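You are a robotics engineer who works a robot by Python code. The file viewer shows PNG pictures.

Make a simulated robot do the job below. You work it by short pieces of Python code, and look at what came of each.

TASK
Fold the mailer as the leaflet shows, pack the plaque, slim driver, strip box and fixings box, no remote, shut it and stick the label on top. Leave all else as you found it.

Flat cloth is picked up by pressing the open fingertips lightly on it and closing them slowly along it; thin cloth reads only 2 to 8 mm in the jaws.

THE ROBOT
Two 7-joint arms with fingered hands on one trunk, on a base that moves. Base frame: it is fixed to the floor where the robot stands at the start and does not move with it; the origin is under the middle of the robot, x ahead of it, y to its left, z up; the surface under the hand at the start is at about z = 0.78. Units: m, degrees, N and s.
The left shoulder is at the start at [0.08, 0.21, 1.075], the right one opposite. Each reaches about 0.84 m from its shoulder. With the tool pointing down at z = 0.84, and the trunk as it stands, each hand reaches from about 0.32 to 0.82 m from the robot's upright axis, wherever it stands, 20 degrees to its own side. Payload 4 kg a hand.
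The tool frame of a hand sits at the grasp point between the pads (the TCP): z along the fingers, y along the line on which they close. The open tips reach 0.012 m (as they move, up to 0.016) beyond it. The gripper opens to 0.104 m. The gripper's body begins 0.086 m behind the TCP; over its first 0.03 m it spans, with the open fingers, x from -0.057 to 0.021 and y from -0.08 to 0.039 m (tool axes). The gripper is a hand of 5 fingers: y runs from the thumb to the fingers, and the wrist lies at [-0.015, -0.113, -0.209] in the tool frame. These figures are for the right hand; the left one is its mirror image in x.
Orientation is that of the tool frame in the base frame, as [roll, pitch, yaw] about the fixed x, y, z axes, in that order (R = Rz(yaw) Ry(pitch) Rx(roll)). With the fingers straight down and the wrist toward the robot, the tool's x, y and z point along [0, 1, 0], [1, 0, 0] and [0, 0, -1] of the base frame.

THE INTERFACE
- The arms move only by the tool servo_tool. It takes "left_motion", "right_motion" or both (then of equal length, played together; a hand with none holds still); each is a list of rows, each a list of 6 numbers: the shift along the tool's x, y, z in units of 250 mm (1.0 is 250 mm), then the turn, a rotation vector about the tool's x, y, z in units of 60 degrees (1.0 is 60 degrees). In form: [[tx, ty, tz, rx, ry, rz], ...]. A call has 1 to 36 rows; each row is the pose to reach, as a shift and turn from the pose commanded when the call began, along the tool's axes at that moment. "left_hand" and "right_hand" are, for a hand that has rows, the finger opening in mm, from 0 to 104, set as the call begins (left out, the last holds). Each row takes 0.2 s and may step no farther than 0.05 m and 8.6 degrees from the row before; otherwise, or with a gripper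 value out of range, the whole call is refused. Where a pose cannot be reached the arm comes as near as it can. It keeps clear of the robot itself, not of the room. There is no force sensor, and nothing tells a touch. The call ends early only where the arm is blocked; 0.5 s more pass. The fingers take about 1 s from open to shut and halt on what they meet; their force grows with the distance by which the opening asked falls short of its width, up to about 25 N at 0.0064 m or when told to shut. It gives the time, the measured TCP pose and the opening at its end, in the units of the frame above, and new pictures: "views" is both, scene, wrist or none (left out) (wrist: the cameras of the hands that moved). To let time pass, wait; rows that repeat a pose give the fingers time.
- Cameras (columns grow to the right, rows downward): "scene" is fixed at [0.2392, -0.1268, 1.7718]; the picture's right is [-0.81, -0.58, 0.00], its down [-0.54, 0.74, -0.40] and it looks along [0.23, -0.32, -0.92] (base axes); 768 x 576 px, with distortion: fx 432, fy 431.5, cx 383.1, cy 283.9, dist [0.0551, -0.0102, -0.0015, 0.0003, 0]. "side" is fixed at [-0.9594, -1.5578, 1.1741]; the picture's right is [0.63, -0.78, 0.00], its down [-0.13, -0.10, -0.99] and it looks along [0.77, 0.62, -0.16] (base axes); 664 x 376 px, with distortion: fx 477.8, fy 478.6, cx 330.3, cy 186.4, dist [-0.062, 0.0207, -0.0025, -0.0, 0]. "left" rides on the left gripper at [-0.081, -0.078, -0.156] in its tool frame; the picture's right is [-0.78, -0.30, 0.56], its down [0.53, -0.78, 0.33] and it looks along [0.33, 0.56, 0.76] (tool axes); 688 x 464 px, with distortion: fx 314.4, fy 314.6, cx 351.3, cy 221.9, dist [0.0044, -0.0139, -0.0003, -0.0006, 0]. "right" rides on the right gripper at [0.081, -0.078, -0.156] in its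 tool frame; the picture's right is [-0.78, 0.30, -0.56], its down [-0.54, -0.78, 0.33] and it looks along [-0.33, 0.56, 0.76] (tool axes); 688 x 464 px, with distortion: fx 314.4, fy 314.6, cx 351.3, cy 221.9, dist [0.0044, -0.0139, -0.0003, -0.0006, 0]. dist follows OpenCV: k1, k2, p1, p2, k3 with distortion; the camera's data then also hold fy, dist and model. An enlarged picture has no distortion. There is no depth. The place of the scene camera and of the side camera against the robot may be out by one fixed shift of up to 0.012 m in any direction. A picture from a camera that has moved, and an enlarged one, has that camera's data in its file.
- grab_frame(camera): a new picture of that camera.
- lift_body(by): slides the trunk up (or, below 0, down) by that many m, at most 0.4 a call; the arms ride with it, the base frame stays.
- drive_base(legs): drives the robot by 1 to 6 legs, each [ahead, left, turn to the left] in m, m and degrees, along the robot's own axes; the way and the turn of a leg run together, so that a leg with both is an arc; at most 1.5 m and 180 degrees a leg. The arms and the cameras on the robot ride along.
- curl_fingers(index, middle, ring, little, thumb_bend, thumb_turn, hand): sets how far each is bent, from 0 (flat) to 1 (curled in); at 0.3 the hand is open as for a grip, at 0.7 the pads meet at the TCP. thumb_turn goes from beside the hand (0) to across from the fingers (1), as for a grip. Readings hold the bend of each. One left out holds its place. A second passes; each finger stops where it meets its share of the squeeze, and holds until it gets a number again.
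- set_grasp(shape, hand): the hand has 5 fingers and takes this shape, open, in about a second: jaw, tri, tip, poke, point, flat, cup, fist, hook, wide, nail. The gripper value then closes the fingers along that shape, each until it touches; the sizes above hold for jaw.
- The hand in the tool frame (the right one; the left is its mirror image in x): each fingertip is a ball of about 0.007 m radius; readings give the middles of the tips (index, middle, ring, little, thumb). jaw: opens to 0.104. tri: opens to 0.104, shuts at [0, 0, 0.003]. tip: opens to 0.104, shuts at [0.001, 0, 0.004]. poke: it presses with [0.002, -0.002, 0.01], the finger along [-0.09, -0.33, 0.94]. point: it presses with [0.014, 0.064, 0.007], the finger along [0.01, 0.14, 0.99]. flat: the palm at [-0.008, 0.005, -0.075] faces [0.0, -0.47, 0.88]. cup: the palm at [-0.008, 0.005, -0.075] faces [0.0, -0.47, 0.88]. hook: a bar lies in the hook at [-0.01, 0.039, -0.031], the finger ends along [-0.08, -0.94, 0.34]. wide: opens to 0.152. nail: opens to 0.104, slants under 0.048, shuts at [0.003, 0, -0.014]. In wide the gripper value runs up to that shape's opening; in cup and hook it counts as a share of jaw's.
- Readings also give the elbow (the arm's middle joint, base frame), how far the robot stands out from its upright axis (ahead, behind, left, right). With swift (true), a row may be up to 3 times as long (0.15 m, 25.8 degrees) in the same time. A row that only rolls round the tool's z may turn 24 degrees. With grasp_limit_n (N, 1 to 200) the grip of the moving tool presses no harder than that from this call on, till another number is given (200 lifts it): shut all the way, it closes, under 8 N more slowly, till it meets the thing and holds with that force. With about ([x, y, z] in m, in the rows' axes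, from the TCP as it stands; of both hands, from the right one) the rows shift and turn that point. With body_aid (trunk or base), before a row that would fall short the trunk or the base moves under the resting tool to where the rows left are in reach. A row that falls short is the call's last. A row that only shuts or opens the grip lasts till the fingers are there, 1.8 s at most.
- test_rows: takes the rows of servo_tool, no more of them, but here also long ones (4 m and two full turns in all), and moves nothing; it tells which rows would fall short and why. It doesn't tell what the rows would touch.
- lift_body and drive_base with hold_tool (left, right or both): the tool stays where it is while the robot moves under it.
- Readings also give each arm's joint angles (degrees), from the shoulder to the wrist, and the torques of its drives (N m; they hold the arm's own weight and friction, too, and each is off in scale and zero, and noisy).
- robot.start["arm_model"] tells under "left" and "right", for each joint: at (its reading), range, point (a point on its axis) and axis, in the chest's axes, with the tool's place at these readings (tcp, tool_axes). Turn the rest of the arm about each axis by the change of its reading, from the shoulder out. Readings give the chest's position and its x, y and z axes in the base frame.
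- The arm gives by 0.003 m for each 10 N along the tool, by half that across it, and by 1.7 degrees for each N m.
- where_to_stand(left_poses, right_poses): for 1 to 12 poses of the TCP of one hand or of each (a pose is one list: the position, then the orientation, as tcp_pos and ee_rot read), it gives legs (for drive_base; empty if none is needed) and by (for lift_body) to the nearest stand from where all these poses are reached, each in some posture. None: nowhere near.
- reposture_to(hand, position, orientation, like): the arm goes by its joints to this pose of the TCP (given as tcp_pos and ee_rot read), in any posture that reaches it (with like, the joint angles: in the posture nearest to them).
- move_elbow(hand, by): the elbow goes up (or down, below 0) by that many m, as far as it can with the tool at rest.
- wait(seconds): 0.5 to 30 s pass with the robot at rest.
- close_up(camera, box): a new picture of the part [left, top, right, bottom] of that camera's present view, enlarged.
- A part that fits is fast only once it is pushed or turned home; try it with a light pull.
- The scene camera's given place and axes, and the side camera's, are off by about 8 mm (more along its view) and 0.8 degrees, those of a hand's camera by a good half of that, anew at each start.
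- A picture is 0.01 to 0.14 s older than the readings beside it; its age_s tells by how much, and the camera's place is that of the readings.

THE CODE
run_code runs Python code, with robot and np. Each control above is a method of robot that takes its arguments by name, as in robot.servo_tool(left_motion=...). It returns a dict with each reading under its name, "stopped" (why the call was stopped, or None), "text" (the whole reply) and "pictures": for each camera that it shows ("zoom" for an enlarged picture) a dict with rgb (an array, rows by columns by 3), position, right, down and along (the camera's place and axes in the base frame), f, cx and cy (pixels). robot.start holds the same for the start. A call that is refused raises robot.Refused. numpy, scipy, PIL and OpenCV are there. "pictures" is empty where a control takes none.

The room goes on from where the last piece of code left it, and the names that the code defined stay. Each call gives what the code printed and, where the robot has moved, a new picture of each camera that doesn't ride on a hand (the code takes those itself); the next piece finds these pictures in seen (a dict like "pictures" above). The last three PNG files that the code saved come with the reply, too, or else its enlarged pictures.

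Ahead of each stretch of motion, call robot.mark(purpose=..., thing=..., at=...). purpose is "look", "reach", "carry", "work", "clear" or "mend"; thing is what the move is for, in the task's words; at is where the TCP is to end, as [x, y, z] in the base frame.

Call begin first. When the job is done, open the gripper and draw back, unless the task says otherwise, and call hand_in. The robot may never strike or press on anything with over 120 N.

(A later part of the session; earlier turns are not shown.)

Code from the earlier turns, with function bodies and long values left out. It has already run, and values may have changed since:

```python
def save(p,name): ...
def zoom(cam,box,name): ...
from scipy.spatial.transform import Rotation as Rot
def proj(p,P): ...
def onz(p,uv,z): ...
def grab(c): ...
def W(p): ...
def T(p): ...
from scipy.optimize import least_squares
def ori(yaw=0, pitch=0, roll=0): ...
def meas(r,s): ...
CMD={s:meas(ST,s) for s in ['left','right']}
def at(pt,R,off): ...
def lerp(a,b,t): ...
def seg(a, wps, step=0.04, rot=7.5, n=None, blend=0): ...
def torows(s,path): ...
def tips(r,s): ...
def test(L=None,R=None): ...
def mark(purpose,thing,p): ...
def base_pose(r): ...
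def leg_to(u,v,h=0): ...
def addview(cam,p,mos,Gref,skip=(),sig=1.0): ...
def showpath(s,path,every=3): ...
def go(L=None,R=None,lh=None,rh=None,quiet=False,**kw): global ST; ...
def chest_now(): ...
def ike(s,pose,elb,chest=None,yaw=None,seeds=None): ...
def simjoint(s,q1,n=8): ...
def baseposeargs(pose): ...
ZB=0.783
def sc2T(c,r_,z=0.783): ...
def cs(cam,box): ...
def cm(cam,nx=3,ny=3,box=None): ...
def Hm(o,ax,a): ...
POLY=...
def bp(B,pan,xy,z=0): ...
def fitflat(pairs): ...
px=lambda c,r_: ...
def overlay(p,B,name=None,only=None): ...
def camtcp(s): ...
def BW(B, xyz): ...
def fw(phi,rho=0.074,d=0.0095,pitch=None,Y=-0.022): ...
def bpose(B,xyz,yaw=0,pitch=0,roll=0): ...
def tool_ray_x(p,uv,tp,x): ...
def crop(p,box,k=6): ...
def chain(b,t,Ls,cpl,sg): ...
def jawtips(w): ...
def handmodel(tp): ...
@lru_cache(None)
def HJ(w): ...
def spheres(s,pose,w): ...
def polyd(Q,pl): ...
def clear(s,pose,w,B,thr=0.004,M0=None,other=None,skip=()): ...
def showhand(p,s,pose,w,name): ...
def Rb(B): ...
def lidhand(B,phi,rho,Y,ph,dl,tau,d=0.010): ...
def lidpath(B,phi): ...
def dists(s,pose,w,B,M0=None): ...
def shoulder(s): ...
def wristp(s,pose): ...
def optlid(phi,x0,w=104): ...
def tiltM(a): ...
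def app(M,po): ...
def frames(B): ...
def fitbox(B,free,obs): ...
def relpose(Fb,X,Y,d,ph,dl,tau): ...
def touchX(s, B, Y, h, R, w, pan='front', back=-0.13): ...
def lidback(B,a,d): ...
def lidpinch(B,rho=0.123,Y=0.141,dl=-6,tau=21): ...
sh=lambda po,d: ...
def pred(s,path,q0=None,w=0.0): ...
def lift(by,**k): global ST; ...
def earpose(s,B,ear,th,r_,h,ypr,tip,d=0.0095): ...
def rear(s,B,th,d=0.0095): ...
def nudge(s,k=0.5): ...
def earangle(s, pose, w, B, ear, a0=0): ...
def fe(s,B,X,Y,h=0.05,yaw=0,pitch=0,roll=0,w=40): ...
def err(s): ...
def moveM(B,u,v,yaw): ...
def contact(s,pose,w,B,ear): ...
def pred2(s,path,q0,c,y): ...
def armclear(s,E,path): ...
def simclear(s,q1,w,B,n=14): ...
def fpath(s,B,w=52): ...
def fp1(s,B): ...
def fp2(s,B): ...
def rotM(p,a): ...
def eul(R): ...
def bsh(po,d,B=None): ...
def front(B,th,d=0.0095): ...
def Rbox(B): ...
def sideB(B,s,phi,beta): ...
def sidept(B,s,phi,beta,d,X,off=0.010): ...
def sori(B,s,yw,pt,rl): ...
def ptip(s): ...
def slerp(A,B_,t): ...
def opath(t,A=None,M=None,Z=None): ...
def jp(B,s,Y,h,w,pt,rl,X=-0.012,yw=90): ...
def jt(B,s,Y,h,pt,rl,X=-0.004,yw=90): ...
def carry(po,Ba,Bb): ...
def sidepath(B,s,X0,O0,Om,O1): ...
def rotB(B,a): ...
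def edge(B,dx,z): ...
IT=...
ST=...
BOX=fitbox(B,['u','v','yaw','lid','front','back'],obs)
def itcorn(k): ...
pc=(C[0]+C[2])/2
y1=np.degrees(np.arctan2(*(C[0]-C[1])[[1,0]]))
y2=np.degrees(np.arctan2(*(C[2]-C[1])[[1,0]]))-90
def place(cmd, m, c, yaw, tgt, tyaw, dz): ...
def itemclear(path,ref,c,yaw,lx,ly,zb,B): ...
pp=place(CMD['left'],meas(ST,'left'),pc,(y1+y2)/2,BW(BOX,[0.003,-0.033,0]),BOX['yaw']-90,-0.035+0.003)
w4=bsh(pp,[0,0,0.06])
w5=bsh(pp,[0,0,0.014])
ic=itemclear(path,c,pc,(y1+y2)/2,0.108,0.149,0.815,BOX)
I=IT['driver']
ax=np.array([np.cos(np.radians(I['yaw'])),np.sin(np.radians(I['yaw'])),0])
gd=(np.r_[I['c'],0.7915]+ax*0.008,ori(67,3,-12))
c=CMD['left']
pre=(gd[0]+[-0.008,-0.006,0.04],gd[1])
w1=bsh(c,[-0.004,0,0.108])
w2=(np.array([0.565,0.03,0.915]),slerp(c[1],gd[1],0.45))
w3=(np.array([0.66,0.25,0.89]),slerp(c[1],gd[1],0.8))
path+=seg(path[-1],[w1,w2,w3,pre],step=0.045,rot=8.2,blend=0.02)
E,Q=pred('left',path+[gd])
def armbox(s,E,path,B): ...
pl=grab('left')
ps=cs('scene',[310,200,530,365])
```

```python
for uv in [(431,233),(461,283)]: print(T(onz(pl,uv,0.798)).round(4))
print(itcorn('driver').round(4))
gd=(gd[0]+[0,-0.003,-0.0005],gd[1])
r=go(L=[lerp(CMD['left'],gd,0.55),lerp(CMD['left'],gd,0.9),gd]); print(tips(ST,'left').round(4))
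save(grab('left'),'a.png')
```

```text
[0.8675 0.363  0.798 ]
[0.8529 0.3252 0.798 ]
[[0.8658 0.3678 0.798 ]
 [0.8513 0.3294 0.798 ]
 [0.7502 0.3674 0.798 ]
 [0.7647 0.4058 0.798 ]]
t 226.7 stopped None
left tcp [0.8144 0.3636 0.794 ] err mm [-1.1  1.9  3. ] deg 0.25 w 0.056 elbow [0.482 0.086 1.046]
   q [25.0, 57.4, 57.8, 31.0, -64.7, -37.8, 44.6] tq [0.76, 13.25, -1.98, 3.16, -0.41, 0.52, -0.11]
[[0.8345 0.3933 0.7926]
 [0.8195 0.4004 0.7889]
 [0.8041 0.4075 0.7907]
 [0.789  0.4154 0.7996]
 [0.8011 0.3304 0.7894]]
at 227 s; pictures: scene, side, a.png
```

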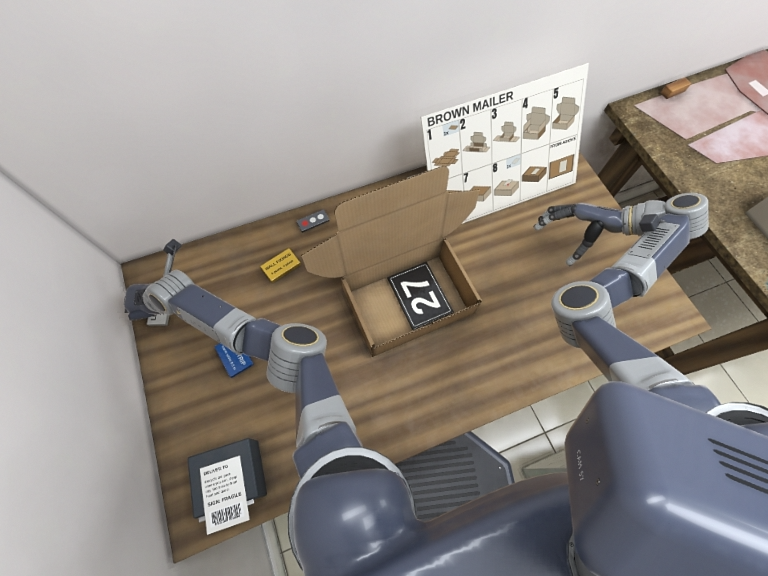

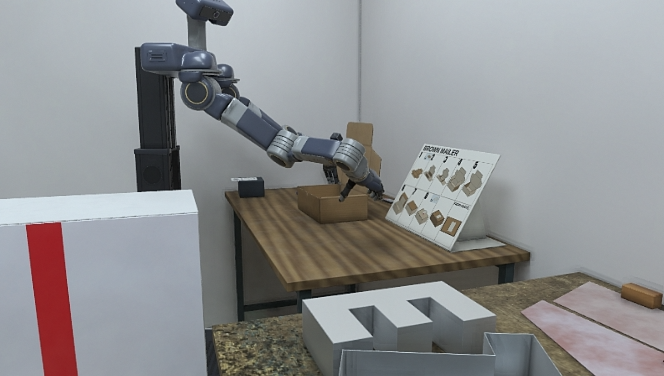

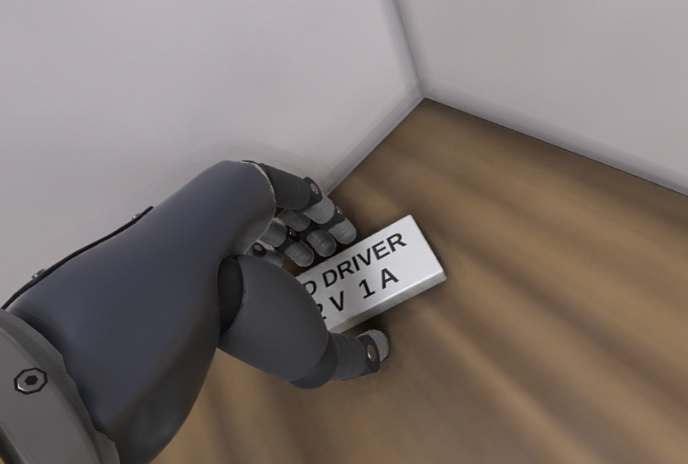

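```python
r=go(L=[gd],lh=0,grasp_limit_n=16); print(tips(ST,'left').round(4))
m0=meas(ST,'left')
mark('carry','slim driver',BW(BOX,[0.004,0.07,0.011]))
r=go(L=[(gd[0]+d,gd[1]) for d in [np.array([-0.001,-0.001,0.008]),np.array([-0.004,-0.004,0.024]),np.array([-0.012,-0.012,0.045])]]); print(r['left_fingertips'])
pl=grab('left'); save(pl,'a.png')
```

```text
t 228.2 stopped None
left tcp [0.815  0.3634 0.7936] err mm [-0.5  1.7  2.6] deg 0.32 w 0.0351 elbow [0.482 0.086 1.046]
   q [25.0, 57.5, 57.8, 30.9, -64.7, -37.8, 44.7] tq [0.51, 12.88, -1.82, 4.0, -0.42, 0.59, -0.03]
[[0.8296 0.3799 0.7926]
 [0.8141 0.3868 0.7893]
 [0.7972 0.3928 0.789 ]
 [0.7824 0.3977 0.7984]
 [0.8044 0.3344 0.7895]]
t 229.9 stopped None
left tcp [0.8045 0.3518 0.8338] err mm [ 1.   2.  -2.2] deg 0.27 w 0.0325 elbow [0.486 0.049 1.048]
   q [17.1, 57.4, 61.9, 45.8, -59.0, -44.3, 34.5] tq [0.65, 15.23, -3.81, 4.34, -0.35, 0.83, -0.04]
[[-0.0067, 0.0214, 0.0039], [0.0108, 0.0203, 0.0041], [0.027, 0.0197, 0.001], [0.0417, 0.0177, -0.0126], [0.0009, -0.0309, 0.0031]]
at 230 s; pictures: scene, side, a.png
```

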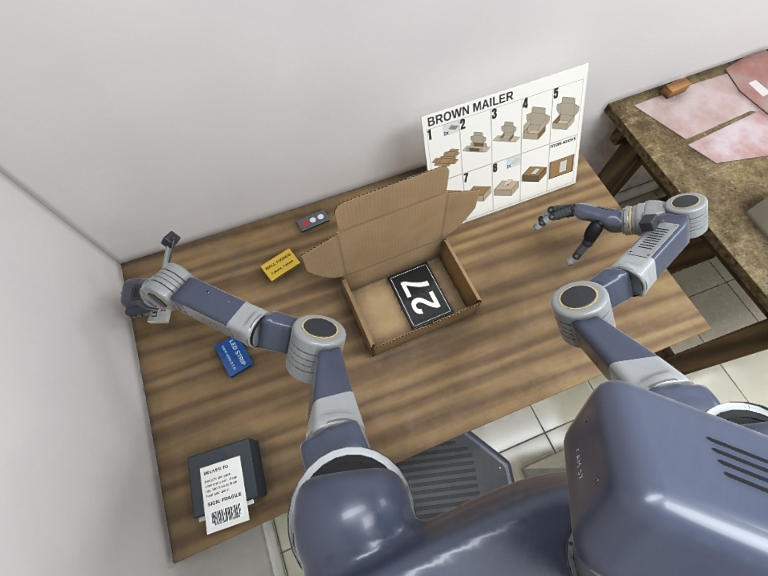

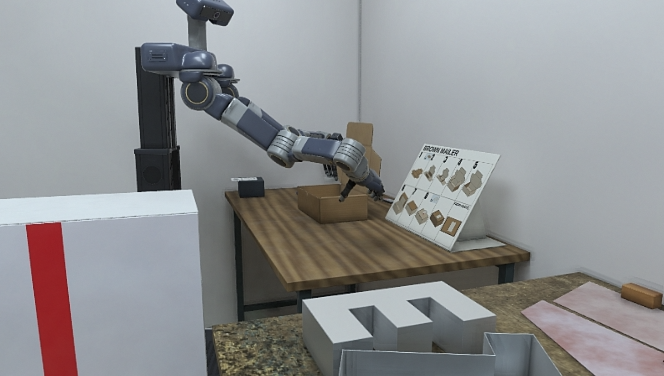

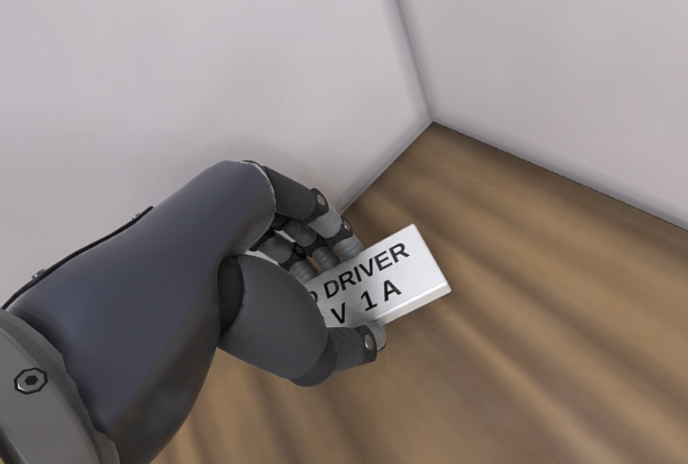

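```python
C=np.array([T(onz(pl,uv,0.8382)) for uv in [(413,223),(447,281),(384,317)]]); print(C.round(4),np.linalg.norm(C[0]-C[1]))
yw=float(np.degrees(np.arctan2(*(C[0]-C[1])[[1,0]]))-90); print(yw); yw=-20.5 if abs(yw+20.5)>4 else yw
ax=np.array([np.cos(np.radians(yw)),np.sin(np.radians(yw)),0]); pc=(C[0]+C[1])/2-ax*0.054
m=meas(ST,'left'); c=CMD['left']
pp=place(c,m,pc,yw,BW(BOX,[0.008,0.066,0]),BOX['yaw'],-0.045+0.0045)
print(pc,pp[0],eul(pp[1]))
w1=(np.array([0.66,0.25,0.895]),c[1]); w2=(np.array([0.575,0.06,0.912]),slerp(c[1],pp[1],0.6)); w3=bsh(pp,[-0.012,0,0.115]); w4=bsh(pp,[0,0,0.055]); w5=bsh(pp,[0,0,0.014])
path=seg(c,[w1,w2,w3,w4,w5],step=0.043,blend=0.022)
print(itemclear(path,m,pc,yw,0.108,0.041,0.82,BOX)); print([clear('left',po,38,BOX,0.012) for po in path]); print(clear('left',pp,46,BOX,0.012))
E,Q=pred('left',path); print(np.c_[Q.round(0),E.round(2)][::2],armclear('left',E,path),armbox('left',E,path,BOX)); test(path)
```

```text
[[0.8538 0.3459 0.8382]
 [0.8394 0.3076 0.8382]
 [0.803  0.3192 0.8382]] 0.040888017288943763
-20.5430625296424
[0.79603434 0.34567568 0.8382    ] [ 0.60154398 -0.10858021  0.7955    ] [ 89.2   3.  -12. ]
['fL:303', 'fL:269', 'fL:236', 'fL:205', 'fL:173', 'fL:139', 'fL:108', 'fL:82', 'fL:68', 'oL:60', 'sL:29', 'sL:22', 'sL:23', 'front:33', 'back:28', 'back:25']
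['', '', '', '', '', '', '', '', '', '', '', '', '', '', 'middleM/eFL:11 middleT/eFL:11 ringM/eFL:10 ringT/eFL:10 middleM/eBL:9 middleT/eBL:9 middleP/oL:7 middleM/oL:5 middleT/oL:10 ringP/oL:11 ringM/oL:8 ringT/oL:12 indexP/sL:9 indexM/sL:6 indexT/sL:10 middleP/sL:1 middleM/sL:-3 middleT/sL:9 ringP/sL:4 ringM/sL:1 ringT/sL:9 littleM/sL:12 littleT/sL:12 indexP/iL:10 indexM/iL:4 indexT/iL:6 middleP/iL:4 middleM/iL:-5 middleT/iL:0 ringP/iL:5 ringM/iL:-1 ringT/iL:1 littleM/iL:9 littleT/iL:9', 'middleP/eFL:-1 middleM/eFL:-1 middleT/eFL:10 ringP/eFL:3 ringM/eFL:3 ringT/eFL:9 indexP/eBL:8 indexM/eBL:8 middleP/eBL:3 middleM/eBL:3 middleT/eBL:8 indexP/oL:10 indexM/oL:10 middleP/oL:0 middleM/oL:0 middleT/oL:10 ringP/oL:5 ringM/oL:5 ringT/oL:12 indexP/sL:9 middleP/sL:3 ringP/sL:7 indexP/iL:0 indexM/iL:0 indexT/iL:6 middleP/iL:-9 middleM/iL:-9 middleT/iL:0 ringP/iL:-5 ringM/iL:-5 ringT/iL:1 littleP/iL:9 littleM/iL:9 littleT/iL:9']
indexT/base:5 middleT/base:1 ringT/base:1 littleT/base:10 thumbT/base:0 middleP/eFL:-3 middleM/eFL:-3 middleT/eFL:7 ringP/eFL:1 ringM/eFL:1 ringT/eFL:6 indexP/eBL:6 indexM/eBL:6 indexT/eBL:10 middleP/eBL:2 middleM/eBL:2 middleT/eBL:5 indexP/oL:8 indexM/oL:8 middleP/oL:-2 middleM/oL:-2 middleT/oL:7 ringP/oL:3 ringM/oL:3 ringT/oL:8 indexP/sL:12 middleP/sL:8 ringP/sL:11 indexP/iL:-2 indexM/iL:-2 indexT/iL:2 middleP/iL:-9 middleM/iL:-9 middleT/iL:-4 ringP/iL:-7 ringM/iL:-7 ringT/iL:-2 littleP/iL:10 littleM/iL:7 littleT/iL:6 indexT/table:8 middleT/table:4 ringT/table:4 thumbT/table:3
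[[  8.    53.    65.    61.   -53.   -49.    28.     0.     0.47   0.01   1.03]
 [ -8.    45.    69.    85.   -46.   -59.    23.     0.     0.42  -0.04   1.  ]
 [-25.    39.    75.   102.   -46.   -68.    27.     0.     0.37  -0.07   0.98]
 [-47.    37.    80.   110.   -58.   -74.    44.     0.     0.3   -0.1    0.98]
 [-66.    38.    82.   112.   -71.   -82.    62.     0.     0.25  -0.12   0.98]
 [-72.    43.    76.   103.   -83.   -90.    79.     0.     0.23  -0.14   1.  ]
 [-70.    51.    70.    87.   -90.   -96.    94.     0.     0.24  -0.17   1.02]
 [-67.    50.    72.    74.   -88.   -93.   107.     0.     0.25  -0.16   1.02]] {'crate': np.float64(0.283), 'wallL': np.float64(0.161), 'holder': np.float64(0.202), 'table': np.float64(0.13)} 0.089
every row is in reach
left fingertips at the last pose, as now bent (base frame): [[0.47, -0.398, 0.808], [0.456, -0.389, 0.804], [0.441, -0.381, 0.804], [0.425, -0.374, 0.813], [0.436, -0.438, 0.804]]
at 230 s; pictures: scene, side
```

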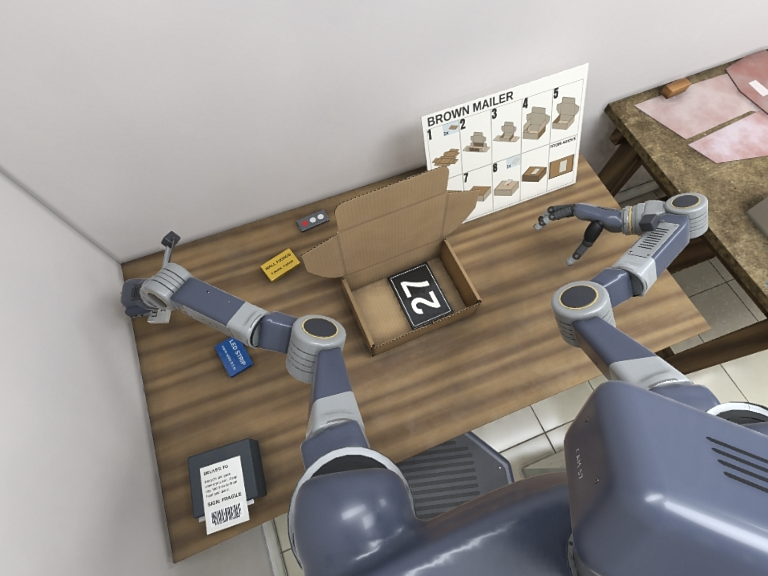

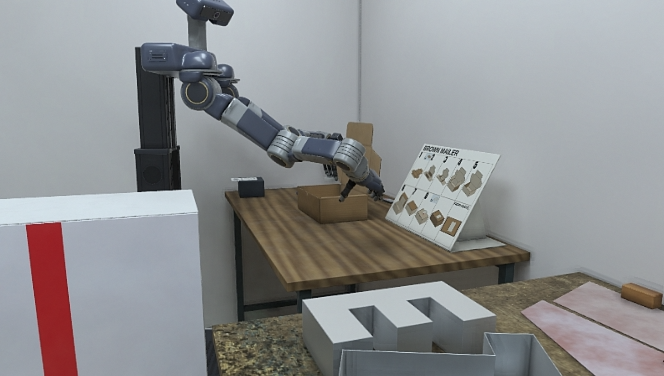

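```python
pp=place(c,m,pc,yw,BW(BOX,[-0.012,0.068,0]),BOX['yaw']-180,-0.045+0.0045); print(pp[0],eul(pp[1]))
def yawl(t): return Rot.from_euler('z',t*(BOX['yaw']-180-yw),degrees=True).as_matrix()@c[1]
w1=(np.array([0.65,0.24,0.895]),yawl(0.33)); w2=(np.array([0.555,0.04,0.905]),yawl(0.66)); w3=bsh(pp,[-0.012,0,0.112]); w4=bsh(pp,[0,0,0.055]); w5=bsh(pp,[0,0,0.014])
path=seg(c,[w1,w2,w3,w4,w5],step=0.043,rot=8.2,blend=0.022)
print(itemclear(path,m,pc,yw,0.108,0.041,0.82,BOX)); print([clear('left',po,48,BOX,0.012) for po in path]); print(clear('left',pp,56,BOX,0.012))
E,Q=pred('left',path); print(np.c_[Q.round(0),E.round(2)][::2],armclear('left',E,path),armbox('left',E,path,BOX)); test(path)
```

```text
[ 0.57048463 -0.1249315   0.7955    ] [-90.8   3.  -12. ]
['fL:307', 'fL:275', 'fL:246', 'fL:221', 'fL:200', 'fL:184', 'fL:169', 'fL:143', 'fL:123', 'fL:113', 'oL:104', 'oL:76', 'oL:51', 'oL:31', 'sL:18', 'sL:17', 'sL:17', 'sL:18', 'sL:19', 'front:15', 'front:20', 'front:21']
['', '', '', '', '', '', '', '', '', '', '', '', '', '', '', '', '', '', '', '', 'wrist/fL:11 thumbM/iL:11', 'wrist/fL:1 thumbP/sL:11 thumbP/iL:6 thumbM/iL:7']
indexT/base:5 middleT/base:1 ringT/base:1 littleT/base:10 thumbT/base:0 wrist/fL:-1 thumbP/iL:4 thumbM/iL:5 thumbT/iL:10 indexT/table:8 middleT/table:4 ringT/table:4 thumbT/table:3
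[[  11.     53.     63.     59.    -44.    -48.     16.      0.      0.47    0.03    1.03]
 [   6.     45.     63.     78.    -21.    -61.    -10.      0.      0.44    0.01    1.  ]
 [   5.     38.     64.     90.     -6.    -76.    -27.      0.      0.41    0.01    0.98]
 [   4.     34.     64.     99.      4.    -91.    -39.      0.      0.39    0.01    0.96]
 [  -2.     28.     64.    105.     13.   -100.    -44.      0.      0.36    0.01    0.95]
 [  -8.     23.     63.    110.     20.   -107.    -48.      0.      0.33    0.      0.94]
 [ -16.     19.     61.    113.     26.   -112.    -50.      0.      0.3     0.      0.93]
 [ -13.     19.     48.    109.     30.   -115.    -52.      0.      0.31    0.01    0.93]
 [  -2.     21.     25.    102.     37.   -115.    -53.      0.      0.32    0.03    0.93]
 [   2.     26.      9.     93.     42.   -115.    -55.      0.      0.35    0.03    0.94]
 [   1.     26.      7.     81.     40.   -108.    -66.      0.      0.35    0.03    0.94]] {'crate': np.float64(0.455), 'wallL': np.float64(0.135), 'holder': np.float64(0.149), 'table': np.float64(0.084)} 0.014
every row is in reach
left fingertips at the last pose, as now bent (base frame): [[0.399, -0.423, 0.808], [0.414, -0.432, 0.804], [0.428, -0.441, 0.803], [0.445, -0.447, 0.813], [0.434, -0.383, 0.804]]
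at 230 s; pictures: scene, side
```

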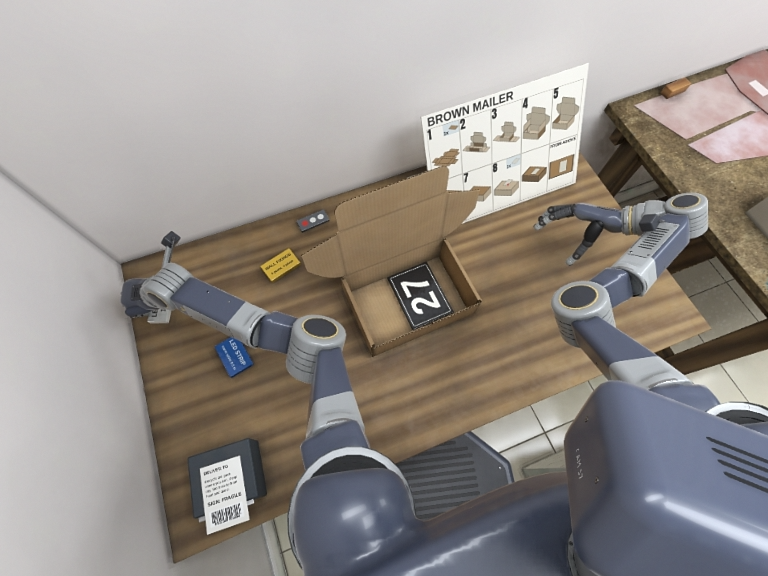

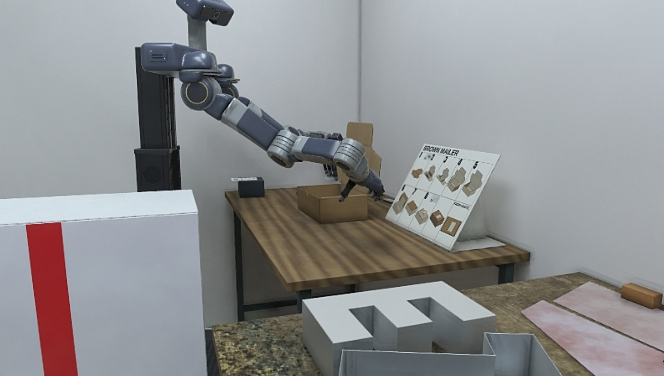

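```python
def realhand(s,dw=0):
    tp=np.array(ST[s+'_fingertips'],float)*[1 if s=='right' else -1,1,1]; tp[:4,1]+=dw/2000; tp[4,1]-=dw/2000; return handmodel([tuple(t) for t in tp])
ps=cs('scene',[370,240,490,340]); 
sc=ps['rgb'].shape; print(sc); save(ps,'a.png')
for Y,dp in [(0.066,0),(0.064,4),(0.064,7),(0.062,7)]:
    pp=place(c,m,pc,yw,BW(BOX,[0.008,Y,0]),BOX['yaw'],-0.045+0.0045)
    ctr=pp[0]+pp[1]@[0,-0.005,0.003]; R=pp[1]@Rot.from_euler('x',-dp,degrees=True).as_matrix(); pp=at(ctr+[0,0,0.0205*np.sin(np.radians(dp))],R,[0,-0.005,0.003])
    for dw in [0,8]:
        n,D=dists('left',pp,realhand('left',dw),BOX); _,P,r_=spheres('left',pp,realhand('left',dw)); Pb=(P-[BOX['u'],BOX['v'],ZB])@Rbox(BOX)
        low=Pb[:,2]-r_<0.012
        print(Y,dp,dw,'maxY %.4f'%(Pb[:,1]+r_)[Pb[:,2]<0.095].max(),'thumb minY %.4f'%(Pb[:,1]-r_)[low].min())
```

```text
(576, 768, 3)
0.066 0 0 maxY 0.1290 thumb minY 0.0308
0.066 0 8 maxY 0.1317 thumb minY 0.0272
0.064 4 0 maxY 0.1242 thumb minY 0.0282
0.064 4 8 maxY 0.1268 thumb minY 0.0247
0.064 7 0 maxY 0.1219 thumb minY 0.0279
0.064 7 8 maxY 0.1244 thumb minY 0.0244
0.062 7 0 maxY 0.1199 thumb minY 0.0259
0.062 7 8 maxY 0.1224 thumb minY 0.0224
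at 230 s; pictures: a.png
```

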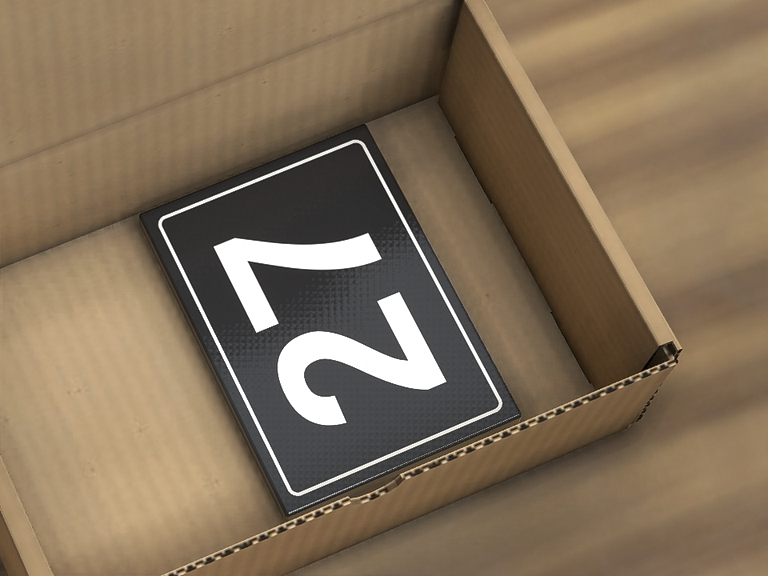

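```python
def toB(p,B=None):
    B=B or BOX; return (np.asarray(p)-[B['u'],B['v'],ZB])@Rbox(B)
for uv,z in [((142,214),0.7945),((288,513),0.7945),((366,125),0.7945),((521,416),0.7945),((440,96),0.783),((596,391),0.783)]: print(toB(T(onz(ps,uv,z))).round(4))
pp=place(c,m,pc,yw,BW(BOX,[0.008,0.0625,0]),BOX['yaw'],-0.045+0.0045); dp=7
ctr=pp[0]+pp[1]@[0,-0.005,0.003]; R=pp[1]@Rot.from_euler('x',-dp,degrees=True).as_matrix(); pp=at(ctr+[0,0,0.0025],R,[0,-0.005,0.003])
w1=(np.array([0.66,0.25,0.895]),c[1]); w2=(np.array([0.575,0.06,0.915]),slerp(c[1],pp[1],0.6)); w3=bsh(pp,[-0.012,-0.012,0.112]); w4=bsh(pp,[0,-0.008,0.055]); w5=bsh(pp,[0,-0.003,0.02])
path=seg(c,[w1,w2,w3,w4,w5],step=0.043,blend=0.022); HM=realhand('left')
print(itemclear(path,m,pc,yw,0.108,0.041,0.82,BOX)); print([clear('left',po,HM,BOX,0.008,other=('right',CMD['right'],90)) for po in path])
E,Q=pred('left',path); print(np.c_[Q.round(0),E.round(2)][-3:],armclear('left',E,path),armbox('left',E,path,BOX)); test(path)
```

```text
[0.081  0.0213 0.0115]
[-0.0662  0.0209  0.0115]
[ 0.0811 -0.0864  0.0115]
[-0.0668 -0.0865  0.0115]
[ 0.0856 -0.1267  0.    ]
[-0.0665 -0.1245  0.    ]
['fL:303', 'fL:268', 'fL:235', 'fL:204', 'fL:171', 'fL:137', 'fL:106', 'fL:81', 'fL:67', 'oL:58', 'sL:27', 'sL:21', 'sL:27', 'front:34', 'back:28', 'back:25']
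['', '', '', '', '', '', '', '', '', '', '', '', '', '', '', 'middleP/iL:6 middleM/iL:6']
[[ -67.     54.     67.     71.    -97.   -101.    108.      0.      0.25   -0.17    1.03]
 [ -65.     51.     68.     65.    -94.    -98.    113.      0.      0.26   -0.17    1.02]
 [ -63.     49.     70.     60.    -92.    -94.    118.      0.      0.26   -0.16    1.01]] {'crate': np.float64(0.286), 'wallL': np.float64(0.161), 'holder': np.float64(0.202), 'table': np.float64(0.127)} 0.084
every row is in reach
left fingertips at the last pose, as now bent (base frame): [[0.466, -0.404, 0.819], [0.452, -0.394, 0.816], [0.437, -0.386, 0.815], [0.42, -0.381, 0.824], [0.433, -0.444, 0.81]]
at 230 s; pictures: scene, side
```

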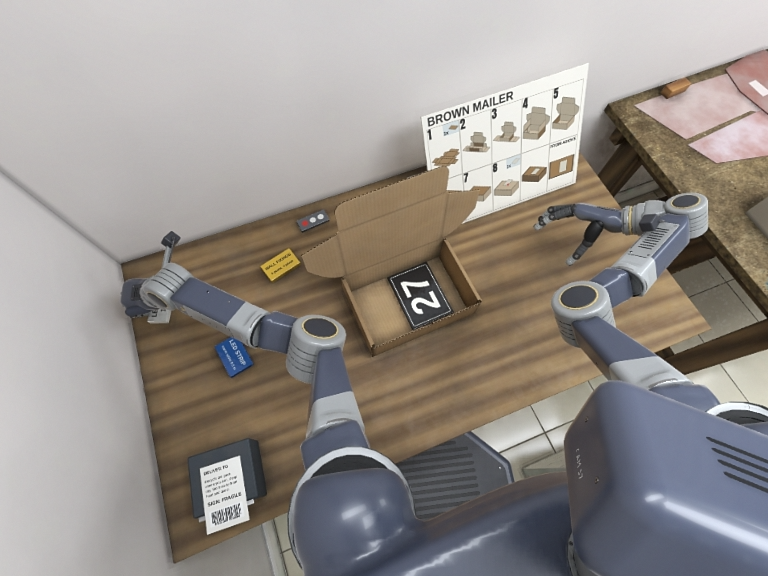

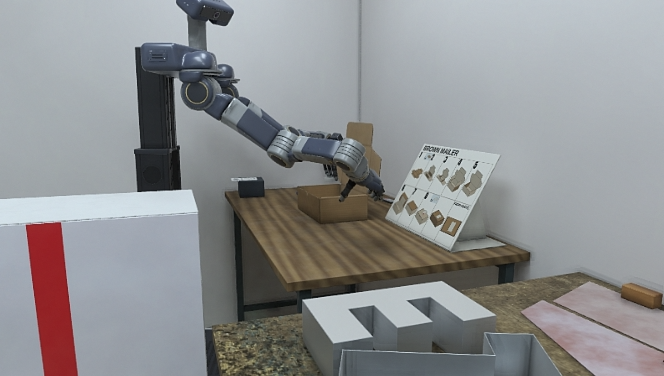

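```python
r=go(L=path); print(toB(tips(ST,'left')).round(4))
ps=cs('scene',[330,240,490,360]); save(ps,'a.png'); save(grab('left'),'b.png')
```

```text
t 233.7 stopped None
left tcp [ 0.6002 -0.1137  0.8191] err mm [-1.4  1.8  0.5] deg 0.34 w 0.0319 elbow [ 0.255 -0.159  1.015]
   q [-64.3, 48.6, 71.2, 62.2, -93.1, -93.5, 117.0] tq [0.18, 10.66, -3.17, 4.54, -1.22, -0.15, -0.08]
[[ 0.0191  0.0906  0.038 ]
 [ 0.003   0.091   0.0334]
 [-0.015   0.0905  0.0332]
 [-0.0308  0.0874  0.0426]
 [ 0.0123  0.0406  0.0273]]
at 234 s; pictures: scene, side, a.png, b.png
```

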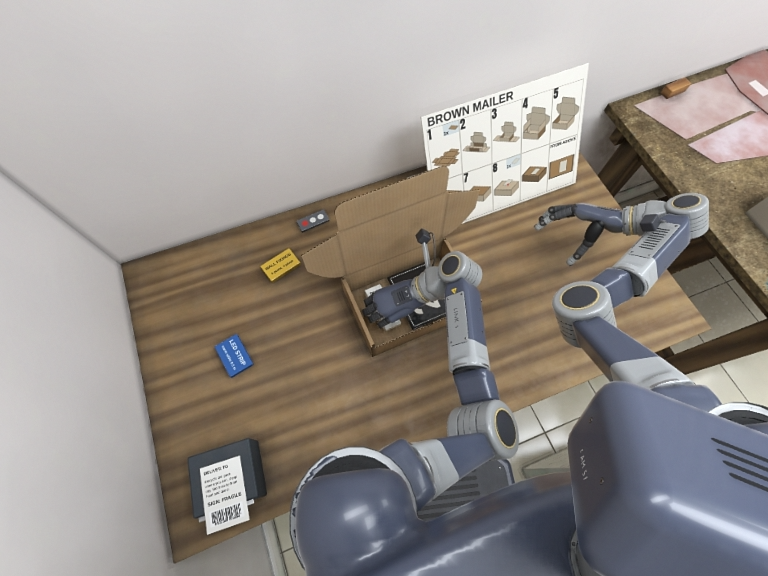

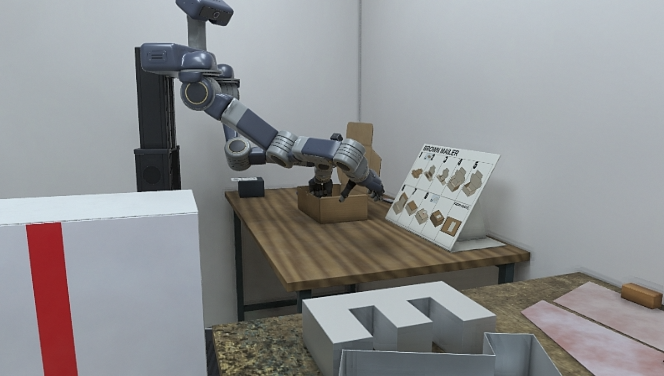

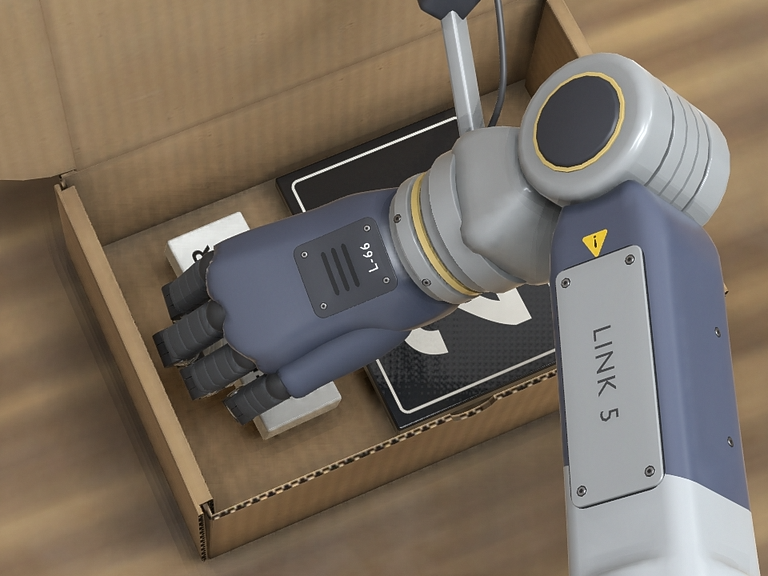

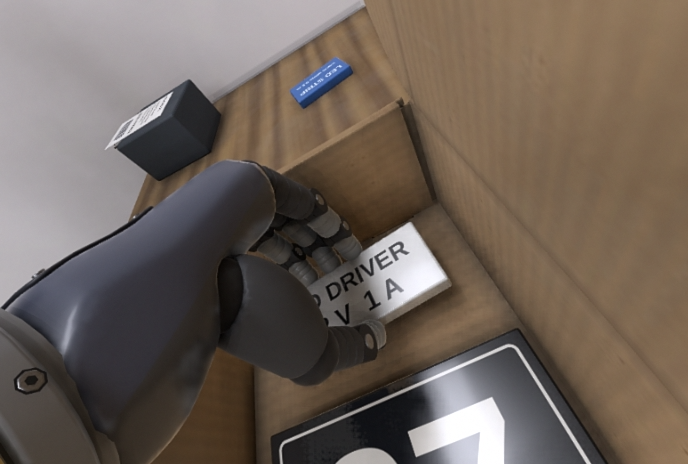

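```python
pp=bsh(CMD['left'],[0,0,-0.0205])
r=go(L=[bsh(pp,[0,0,0.007]),pp],quiet=True)
c=bsh(pp,[0,-0.004,0.001]); r=go(L=[c],lh=46,quiet=True); print(toB(tips(ST,'left')).round(4))
I=IT['strip']; gs=(np.r_[I['c'],0.788]+[0,-0.005,0],ori(I['yaw'],1.3,1.5)); pre=(gs[0]+[0,0,0.04],gs[1])
up=[bsh(c,[0,-0.002,0.02]),bsh(c,[-0.002,-0.008,0.055]),bsh(c,[-0.008,-0.01,0.09]),bsh(c,[-0.015,-0.005,0.112])]
path=seg(up[-1],[(np.array([0.565,0.05,0.915]),slerp(c[1],gs[1],0.5)),pre],step=0.045,rot=8.2,blend=0.04)
print([clear('left',po,46,BOX,0.008) for po in up],[clear('left',po,100,BOX,0.012) for po in path])
E,Q=pred('left',up+path+[gs]); print(np.c_[Q.round(0),E.round(2)][::3],armclear('left',E,up+path),armbox('left',E,up+path,BOX))
mark('clear','slim driver',up[-1][0]); r=go(L=up,quiet=True)
mark('reach','strip box',gs[0]); r=go(L=path,lh=102)
pl=grab('left'); save(pl,'a.png'); print(proj(pl,W(itcorn('strip'))).round(0))
```

```text
[[ 0.02    0.0912  0.0194]
 [ 0.0036  0.0903  0.0161]
 [-0.0141  0.0888  0.016 ]
 [-0.0303  0.0846  0.0243]
 [ 0.014   0.0347  0.0097]]
['middleP/iL:6 middleM/iL:6', '', '', ''] ['', '', '', '', '', '', '', '', '', '']
[[ -63.     49.     70.     59.    -93.    -94.    119.      0.      0.26   -0.16    1.02]
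 [ -68.     55.     67.     72.    -98.   -102.    107.      0.      0.25   -0.18    1.04]
 [ -79.     38.     75.    104.    -82.    -88.     68.      0.      0.2    -0.12    0.98]
 [ -82.     19.     95.    121.    -44.    -79.     32.      0.      0.21   -0.03    0.93]
 [ -76.    -12.    107.    108.      6.    -72.      8.      0.      0.22    0.12    0.92]] {'crate': np.float64(0.28), 'wallL': np.float64(0.177), 'holder': np.float64(0.07), 'table': np.float64(0.081)} 0.084
t 240.6 stopped None
left tcp [0.6224 0.2378 0.8274] err mm [ 2.4  1.8 -0.6] deg 0.36 w 0.1052 elbow [ 0.329 -0.006  0.941]
   q [-11.4, 23.9, 73.7, 98.9, -0.2, -73.8, -40.8] tq [0.31, 5.83, -2.35, 5.84, 0.46, 0.66, -0.03]
[[332. 262.]
 [388. 224.]
 [438. 338.]
 [364. 373.]]
at 241 s; pictures: scene, side, a.png
```

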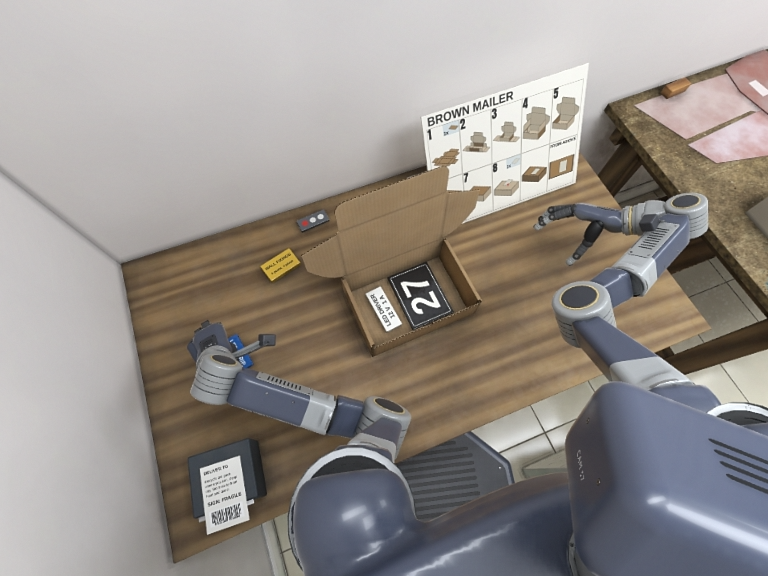

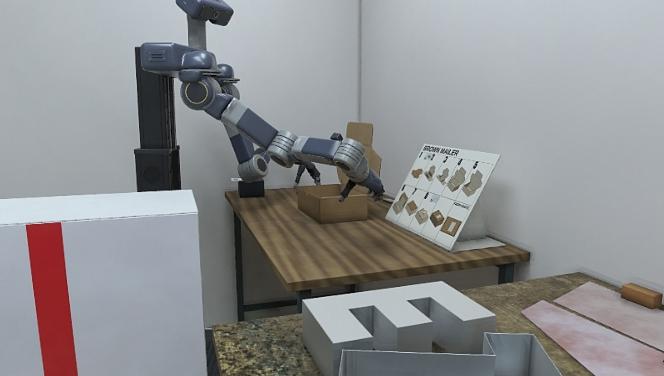

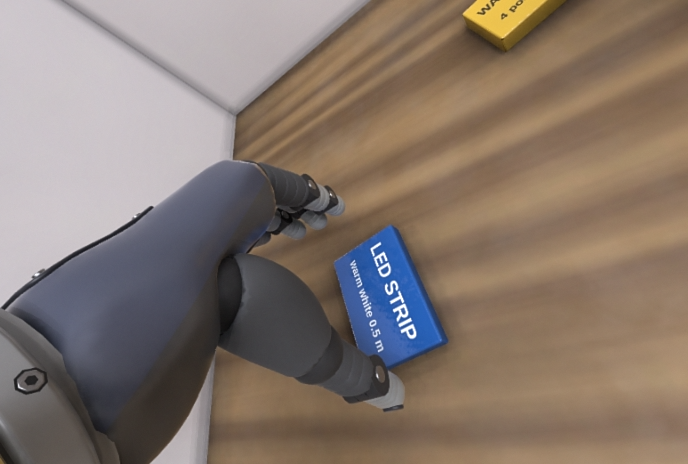

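```python
C=np.array([T(onz(pl,uv,0.794)) for uv in [(333,263),(390,224),(445,341)]]); print(C.round(4),((C[0]+C[2])/2).round(4))
gs=(gs[0]+[-0.001,-0.002,0],gs[1])
r=go(L=[lerp(CMD['left'],gs,0.55),lerp(CMD['left'],gs,0.9),gs],quiet=True); tp=tips(ST,'left'); print(tp.round(4))
if tp[[0,1,4],2].max()<0.7915:
    r=go(L=[gs],lh=0,grasp_limit_n=14,quiet=True); print(tips(ST,'left').round(4)); m0=meas(ST,'left')
    mark('carry','strip box',BW(BOX,[-0.032,-0.033,0.022]))
    r=go(L=[(gs[0]+[0,0,z],gs[1]) for z in [0.006,0.018,0.038]]); print(r['left_fingertips'])
pl=grab('left'); save(pl,'a.png')
```

```text
[[0.6543 0.2755 0.794 ]
 [0.6663 0.2208 0.794 ]
 [0.5822 0.2021 0.794 ]] [0.6182 0.2388 0.794 ]
[[0.6779 0.242  0.7884]
 [0.6739 0.2591 0.7886]
 [0.6708 0.2748 0.7933]
 [0.6652 0.2889 0.8124]
 [0.5631 0.2246 0.787 ]]
[[0.6669 0.2399 0.7878]
 [0.6635 0.2561 0.7906]
 [0.6612 0.2732 0.7953]
 [0.6581 0.2881 0.8105]
 [0.5716 0.227  0.7885]]
t 243.5 stopped None
left tcp [0.6196 0.2358 0.8254] err mm [ 0.6  1.8 -0.6] deg 0.36 w 0.0869 elbow [ 0.326 -0.009  0.937]
   q [-12.3, 23.2, 74.3, 99.2, 0.2, -73.6, -40.5] tq [-0.02, 5.83, -1.97, 5.99, 0.41, 0.59, 0.0]
[[-0.0054, 0.0489, 0.0051], [0.0107, 0.0481, 0.0039], [0.0268, 0.0496, 0.0003], [0.0423, 0.0486, -0.015], [-0.0007, -0.0461, 0.0041]]
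at 243 s; pictures: scene, side, a.png
```

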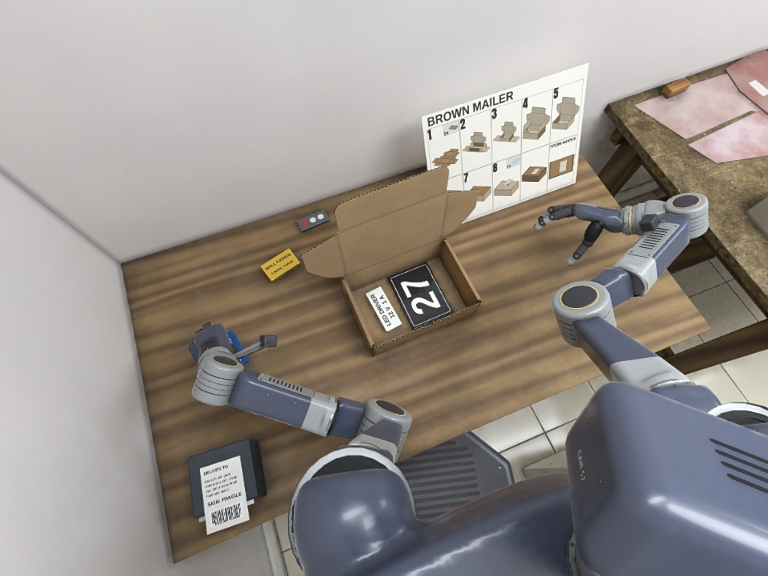

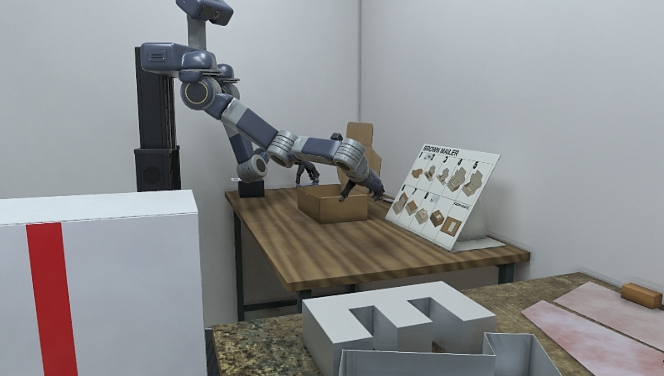

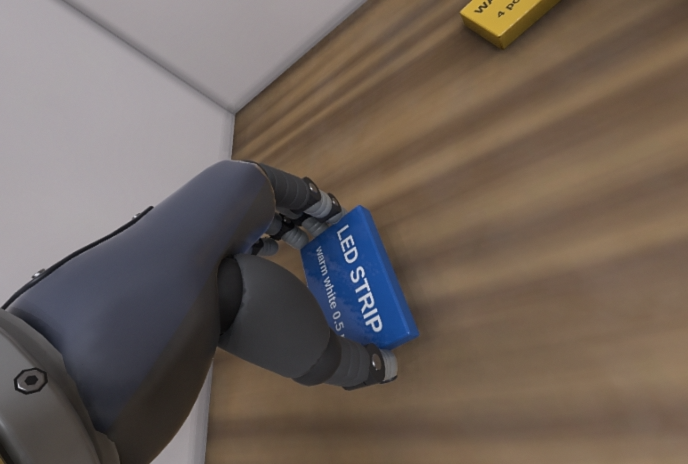

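```python
pz=zoom('left',[230,190,470,352],'a.png'); pz2=cs('side',[290,150,340,195]); save(pz2,'b.png')
```

```text
at 243 s; pictures: a.png, b.png
```

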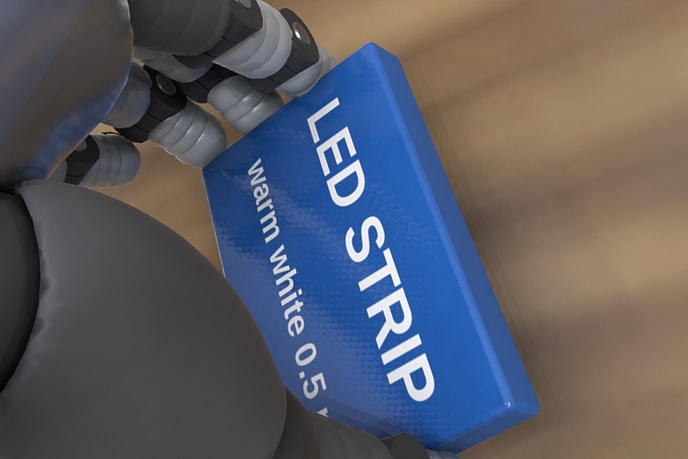

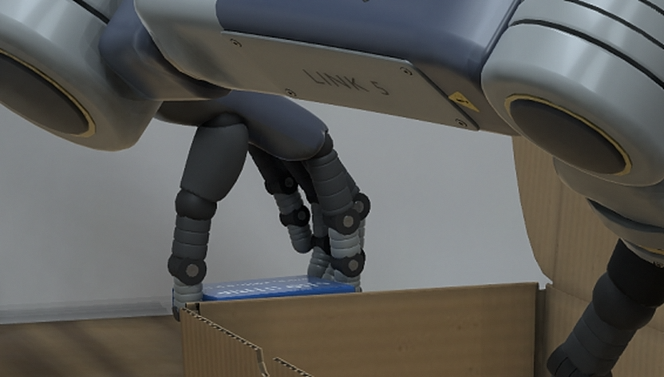

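```python
def pnp(p,pts,uvs,c0,yaw0):
    def f(x):
        R=Rot.from_euler('ZYX',x[3:6],degrees=True).as_matrix(); return (proj(p,W(np.array(pts)@R.T+x[:3]))-np.array(uvs)).ravel()
    s=least_squares(f,np.r_[c0,yaw0,0,0],x_scale=[.001]*3+[1]*3); print(s.x.round(4),s.fun.round(1)); return s.x
a,b_,t=0.042,0.0275,0.007
x=pnp(pz,[(a,b_,t),(a,-b_,t),(-a,-b_,t),(a,-b_,-t),(-a,-b_,-t)],[(201,168),(371,41),(510,408),(398,57),(541,409)],[0.62,0.239,0.825],11.8)
print(m0[0],meas(ST,'left')[0])
```

```text
[ 0.6191  0.241   0.821  10.6018 -2.1275 -1.9694] [ 0.  -3.9 -4.8  0.4 -1.1 -0.4  2.8  3.7  2.9  0.1]
[0.61861978 0.2356204  0.7934    ] [0.61959425 0.23576321 0.8254    ]
at 243 s; pictures: none, as the robot has not moved
```

```python
m=meas(ST,'left'); c=CMD['left']; pc=np.array([0.6188,0.2395]); yw=11.0
pp=place(c,m,pc,yw,BW(BOX,[-0.030,-0.033,0]),BOX['yaw']-90,0.8055-c[0][2])
w1=(np.array([0.585,0.12,0.895]),slerp(c[1],pp[1],0.3)); w2=(np.array([0.555,0.0,0.905]),slerp(c[1],pp[1],0.6)); w3=bsh(pp,[0.006,0.005,0.095]); w4=bsh(pp,[0.002,0,0.05]); w5=bsh(pp,[0,0,0.008])
path=seg(c,[w1,w2,w3,w4,w5],step=0.043,rot=8.2,blend=0.022)+[pp]; HM=realhand('left')
ic=itemclear(path,m,pc,yw,0.084,0.055,0.812,BOX); cl=[clear('left',po,HM,BOX,0.01) for po in path]; print(ic,cl)
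E,Q=pred('left',path); print(np.abs(Q[:,5]).max(),armclear('left',E,path),armbox('left',E,path,BOX))
if not any(cl) and np.abs(Q[:,5]).max()<114.5:
    r=go(L=path); print(toB(tips(ST,'left')).round(4)); save(grab('left'),'a.png')
```

```text
['fL:194', 'fL:158', 'fL:126', 'fL:103', 'fL:92', 'oL:59', 'oL:30', 'sL:16', 'sL:15', 'sL:14', 'iL:27', 'front:35', 'front:36', 'front:31', 'front:29', 'front:29'] ['', '', '', '', '', '', '', '', '', '', '', '', '', '', '', 'thumbT/base:9']
104.8836213440474 {'crate': np.float64(0.396), 'wallL': np.float64(0.192), 'holder': np.float64(0.135), 'table': np.float64(0.079)} 0.073
at 243 s; pictures: none, as the robot has not moved
```

```python
r=go(L=path); print(toB(tips(ST,'left')).round(4)); save(grab('left'),'a.png')
```

```text
t 247.1 stopped None
left tcp [ 0.5583 -0.2171  0.8047] err mm [ 1.2  0.6 -0.8] deg 0.59 w 0.0874 elbow [ 0.277 -0.039  0.934]
   q [-44.6, 23.2, 45.2, 84.9, 19.1, -87.9, -71.5] tq [0.26, 7.33, -1.12, 3.34, 0.33, 0.26, -0.06]
[[-0.0383 -0.0806  0.0168]
 [-0.0212 -0.0805  0.0188]
 [-0.0041 -0.0805  0.024 ]
 [ 0.0098 -0.0803  0.0387]
 [-0.0338  0.0136  0.0169]]
at 247 s; pictures: scene, side, a.png
```

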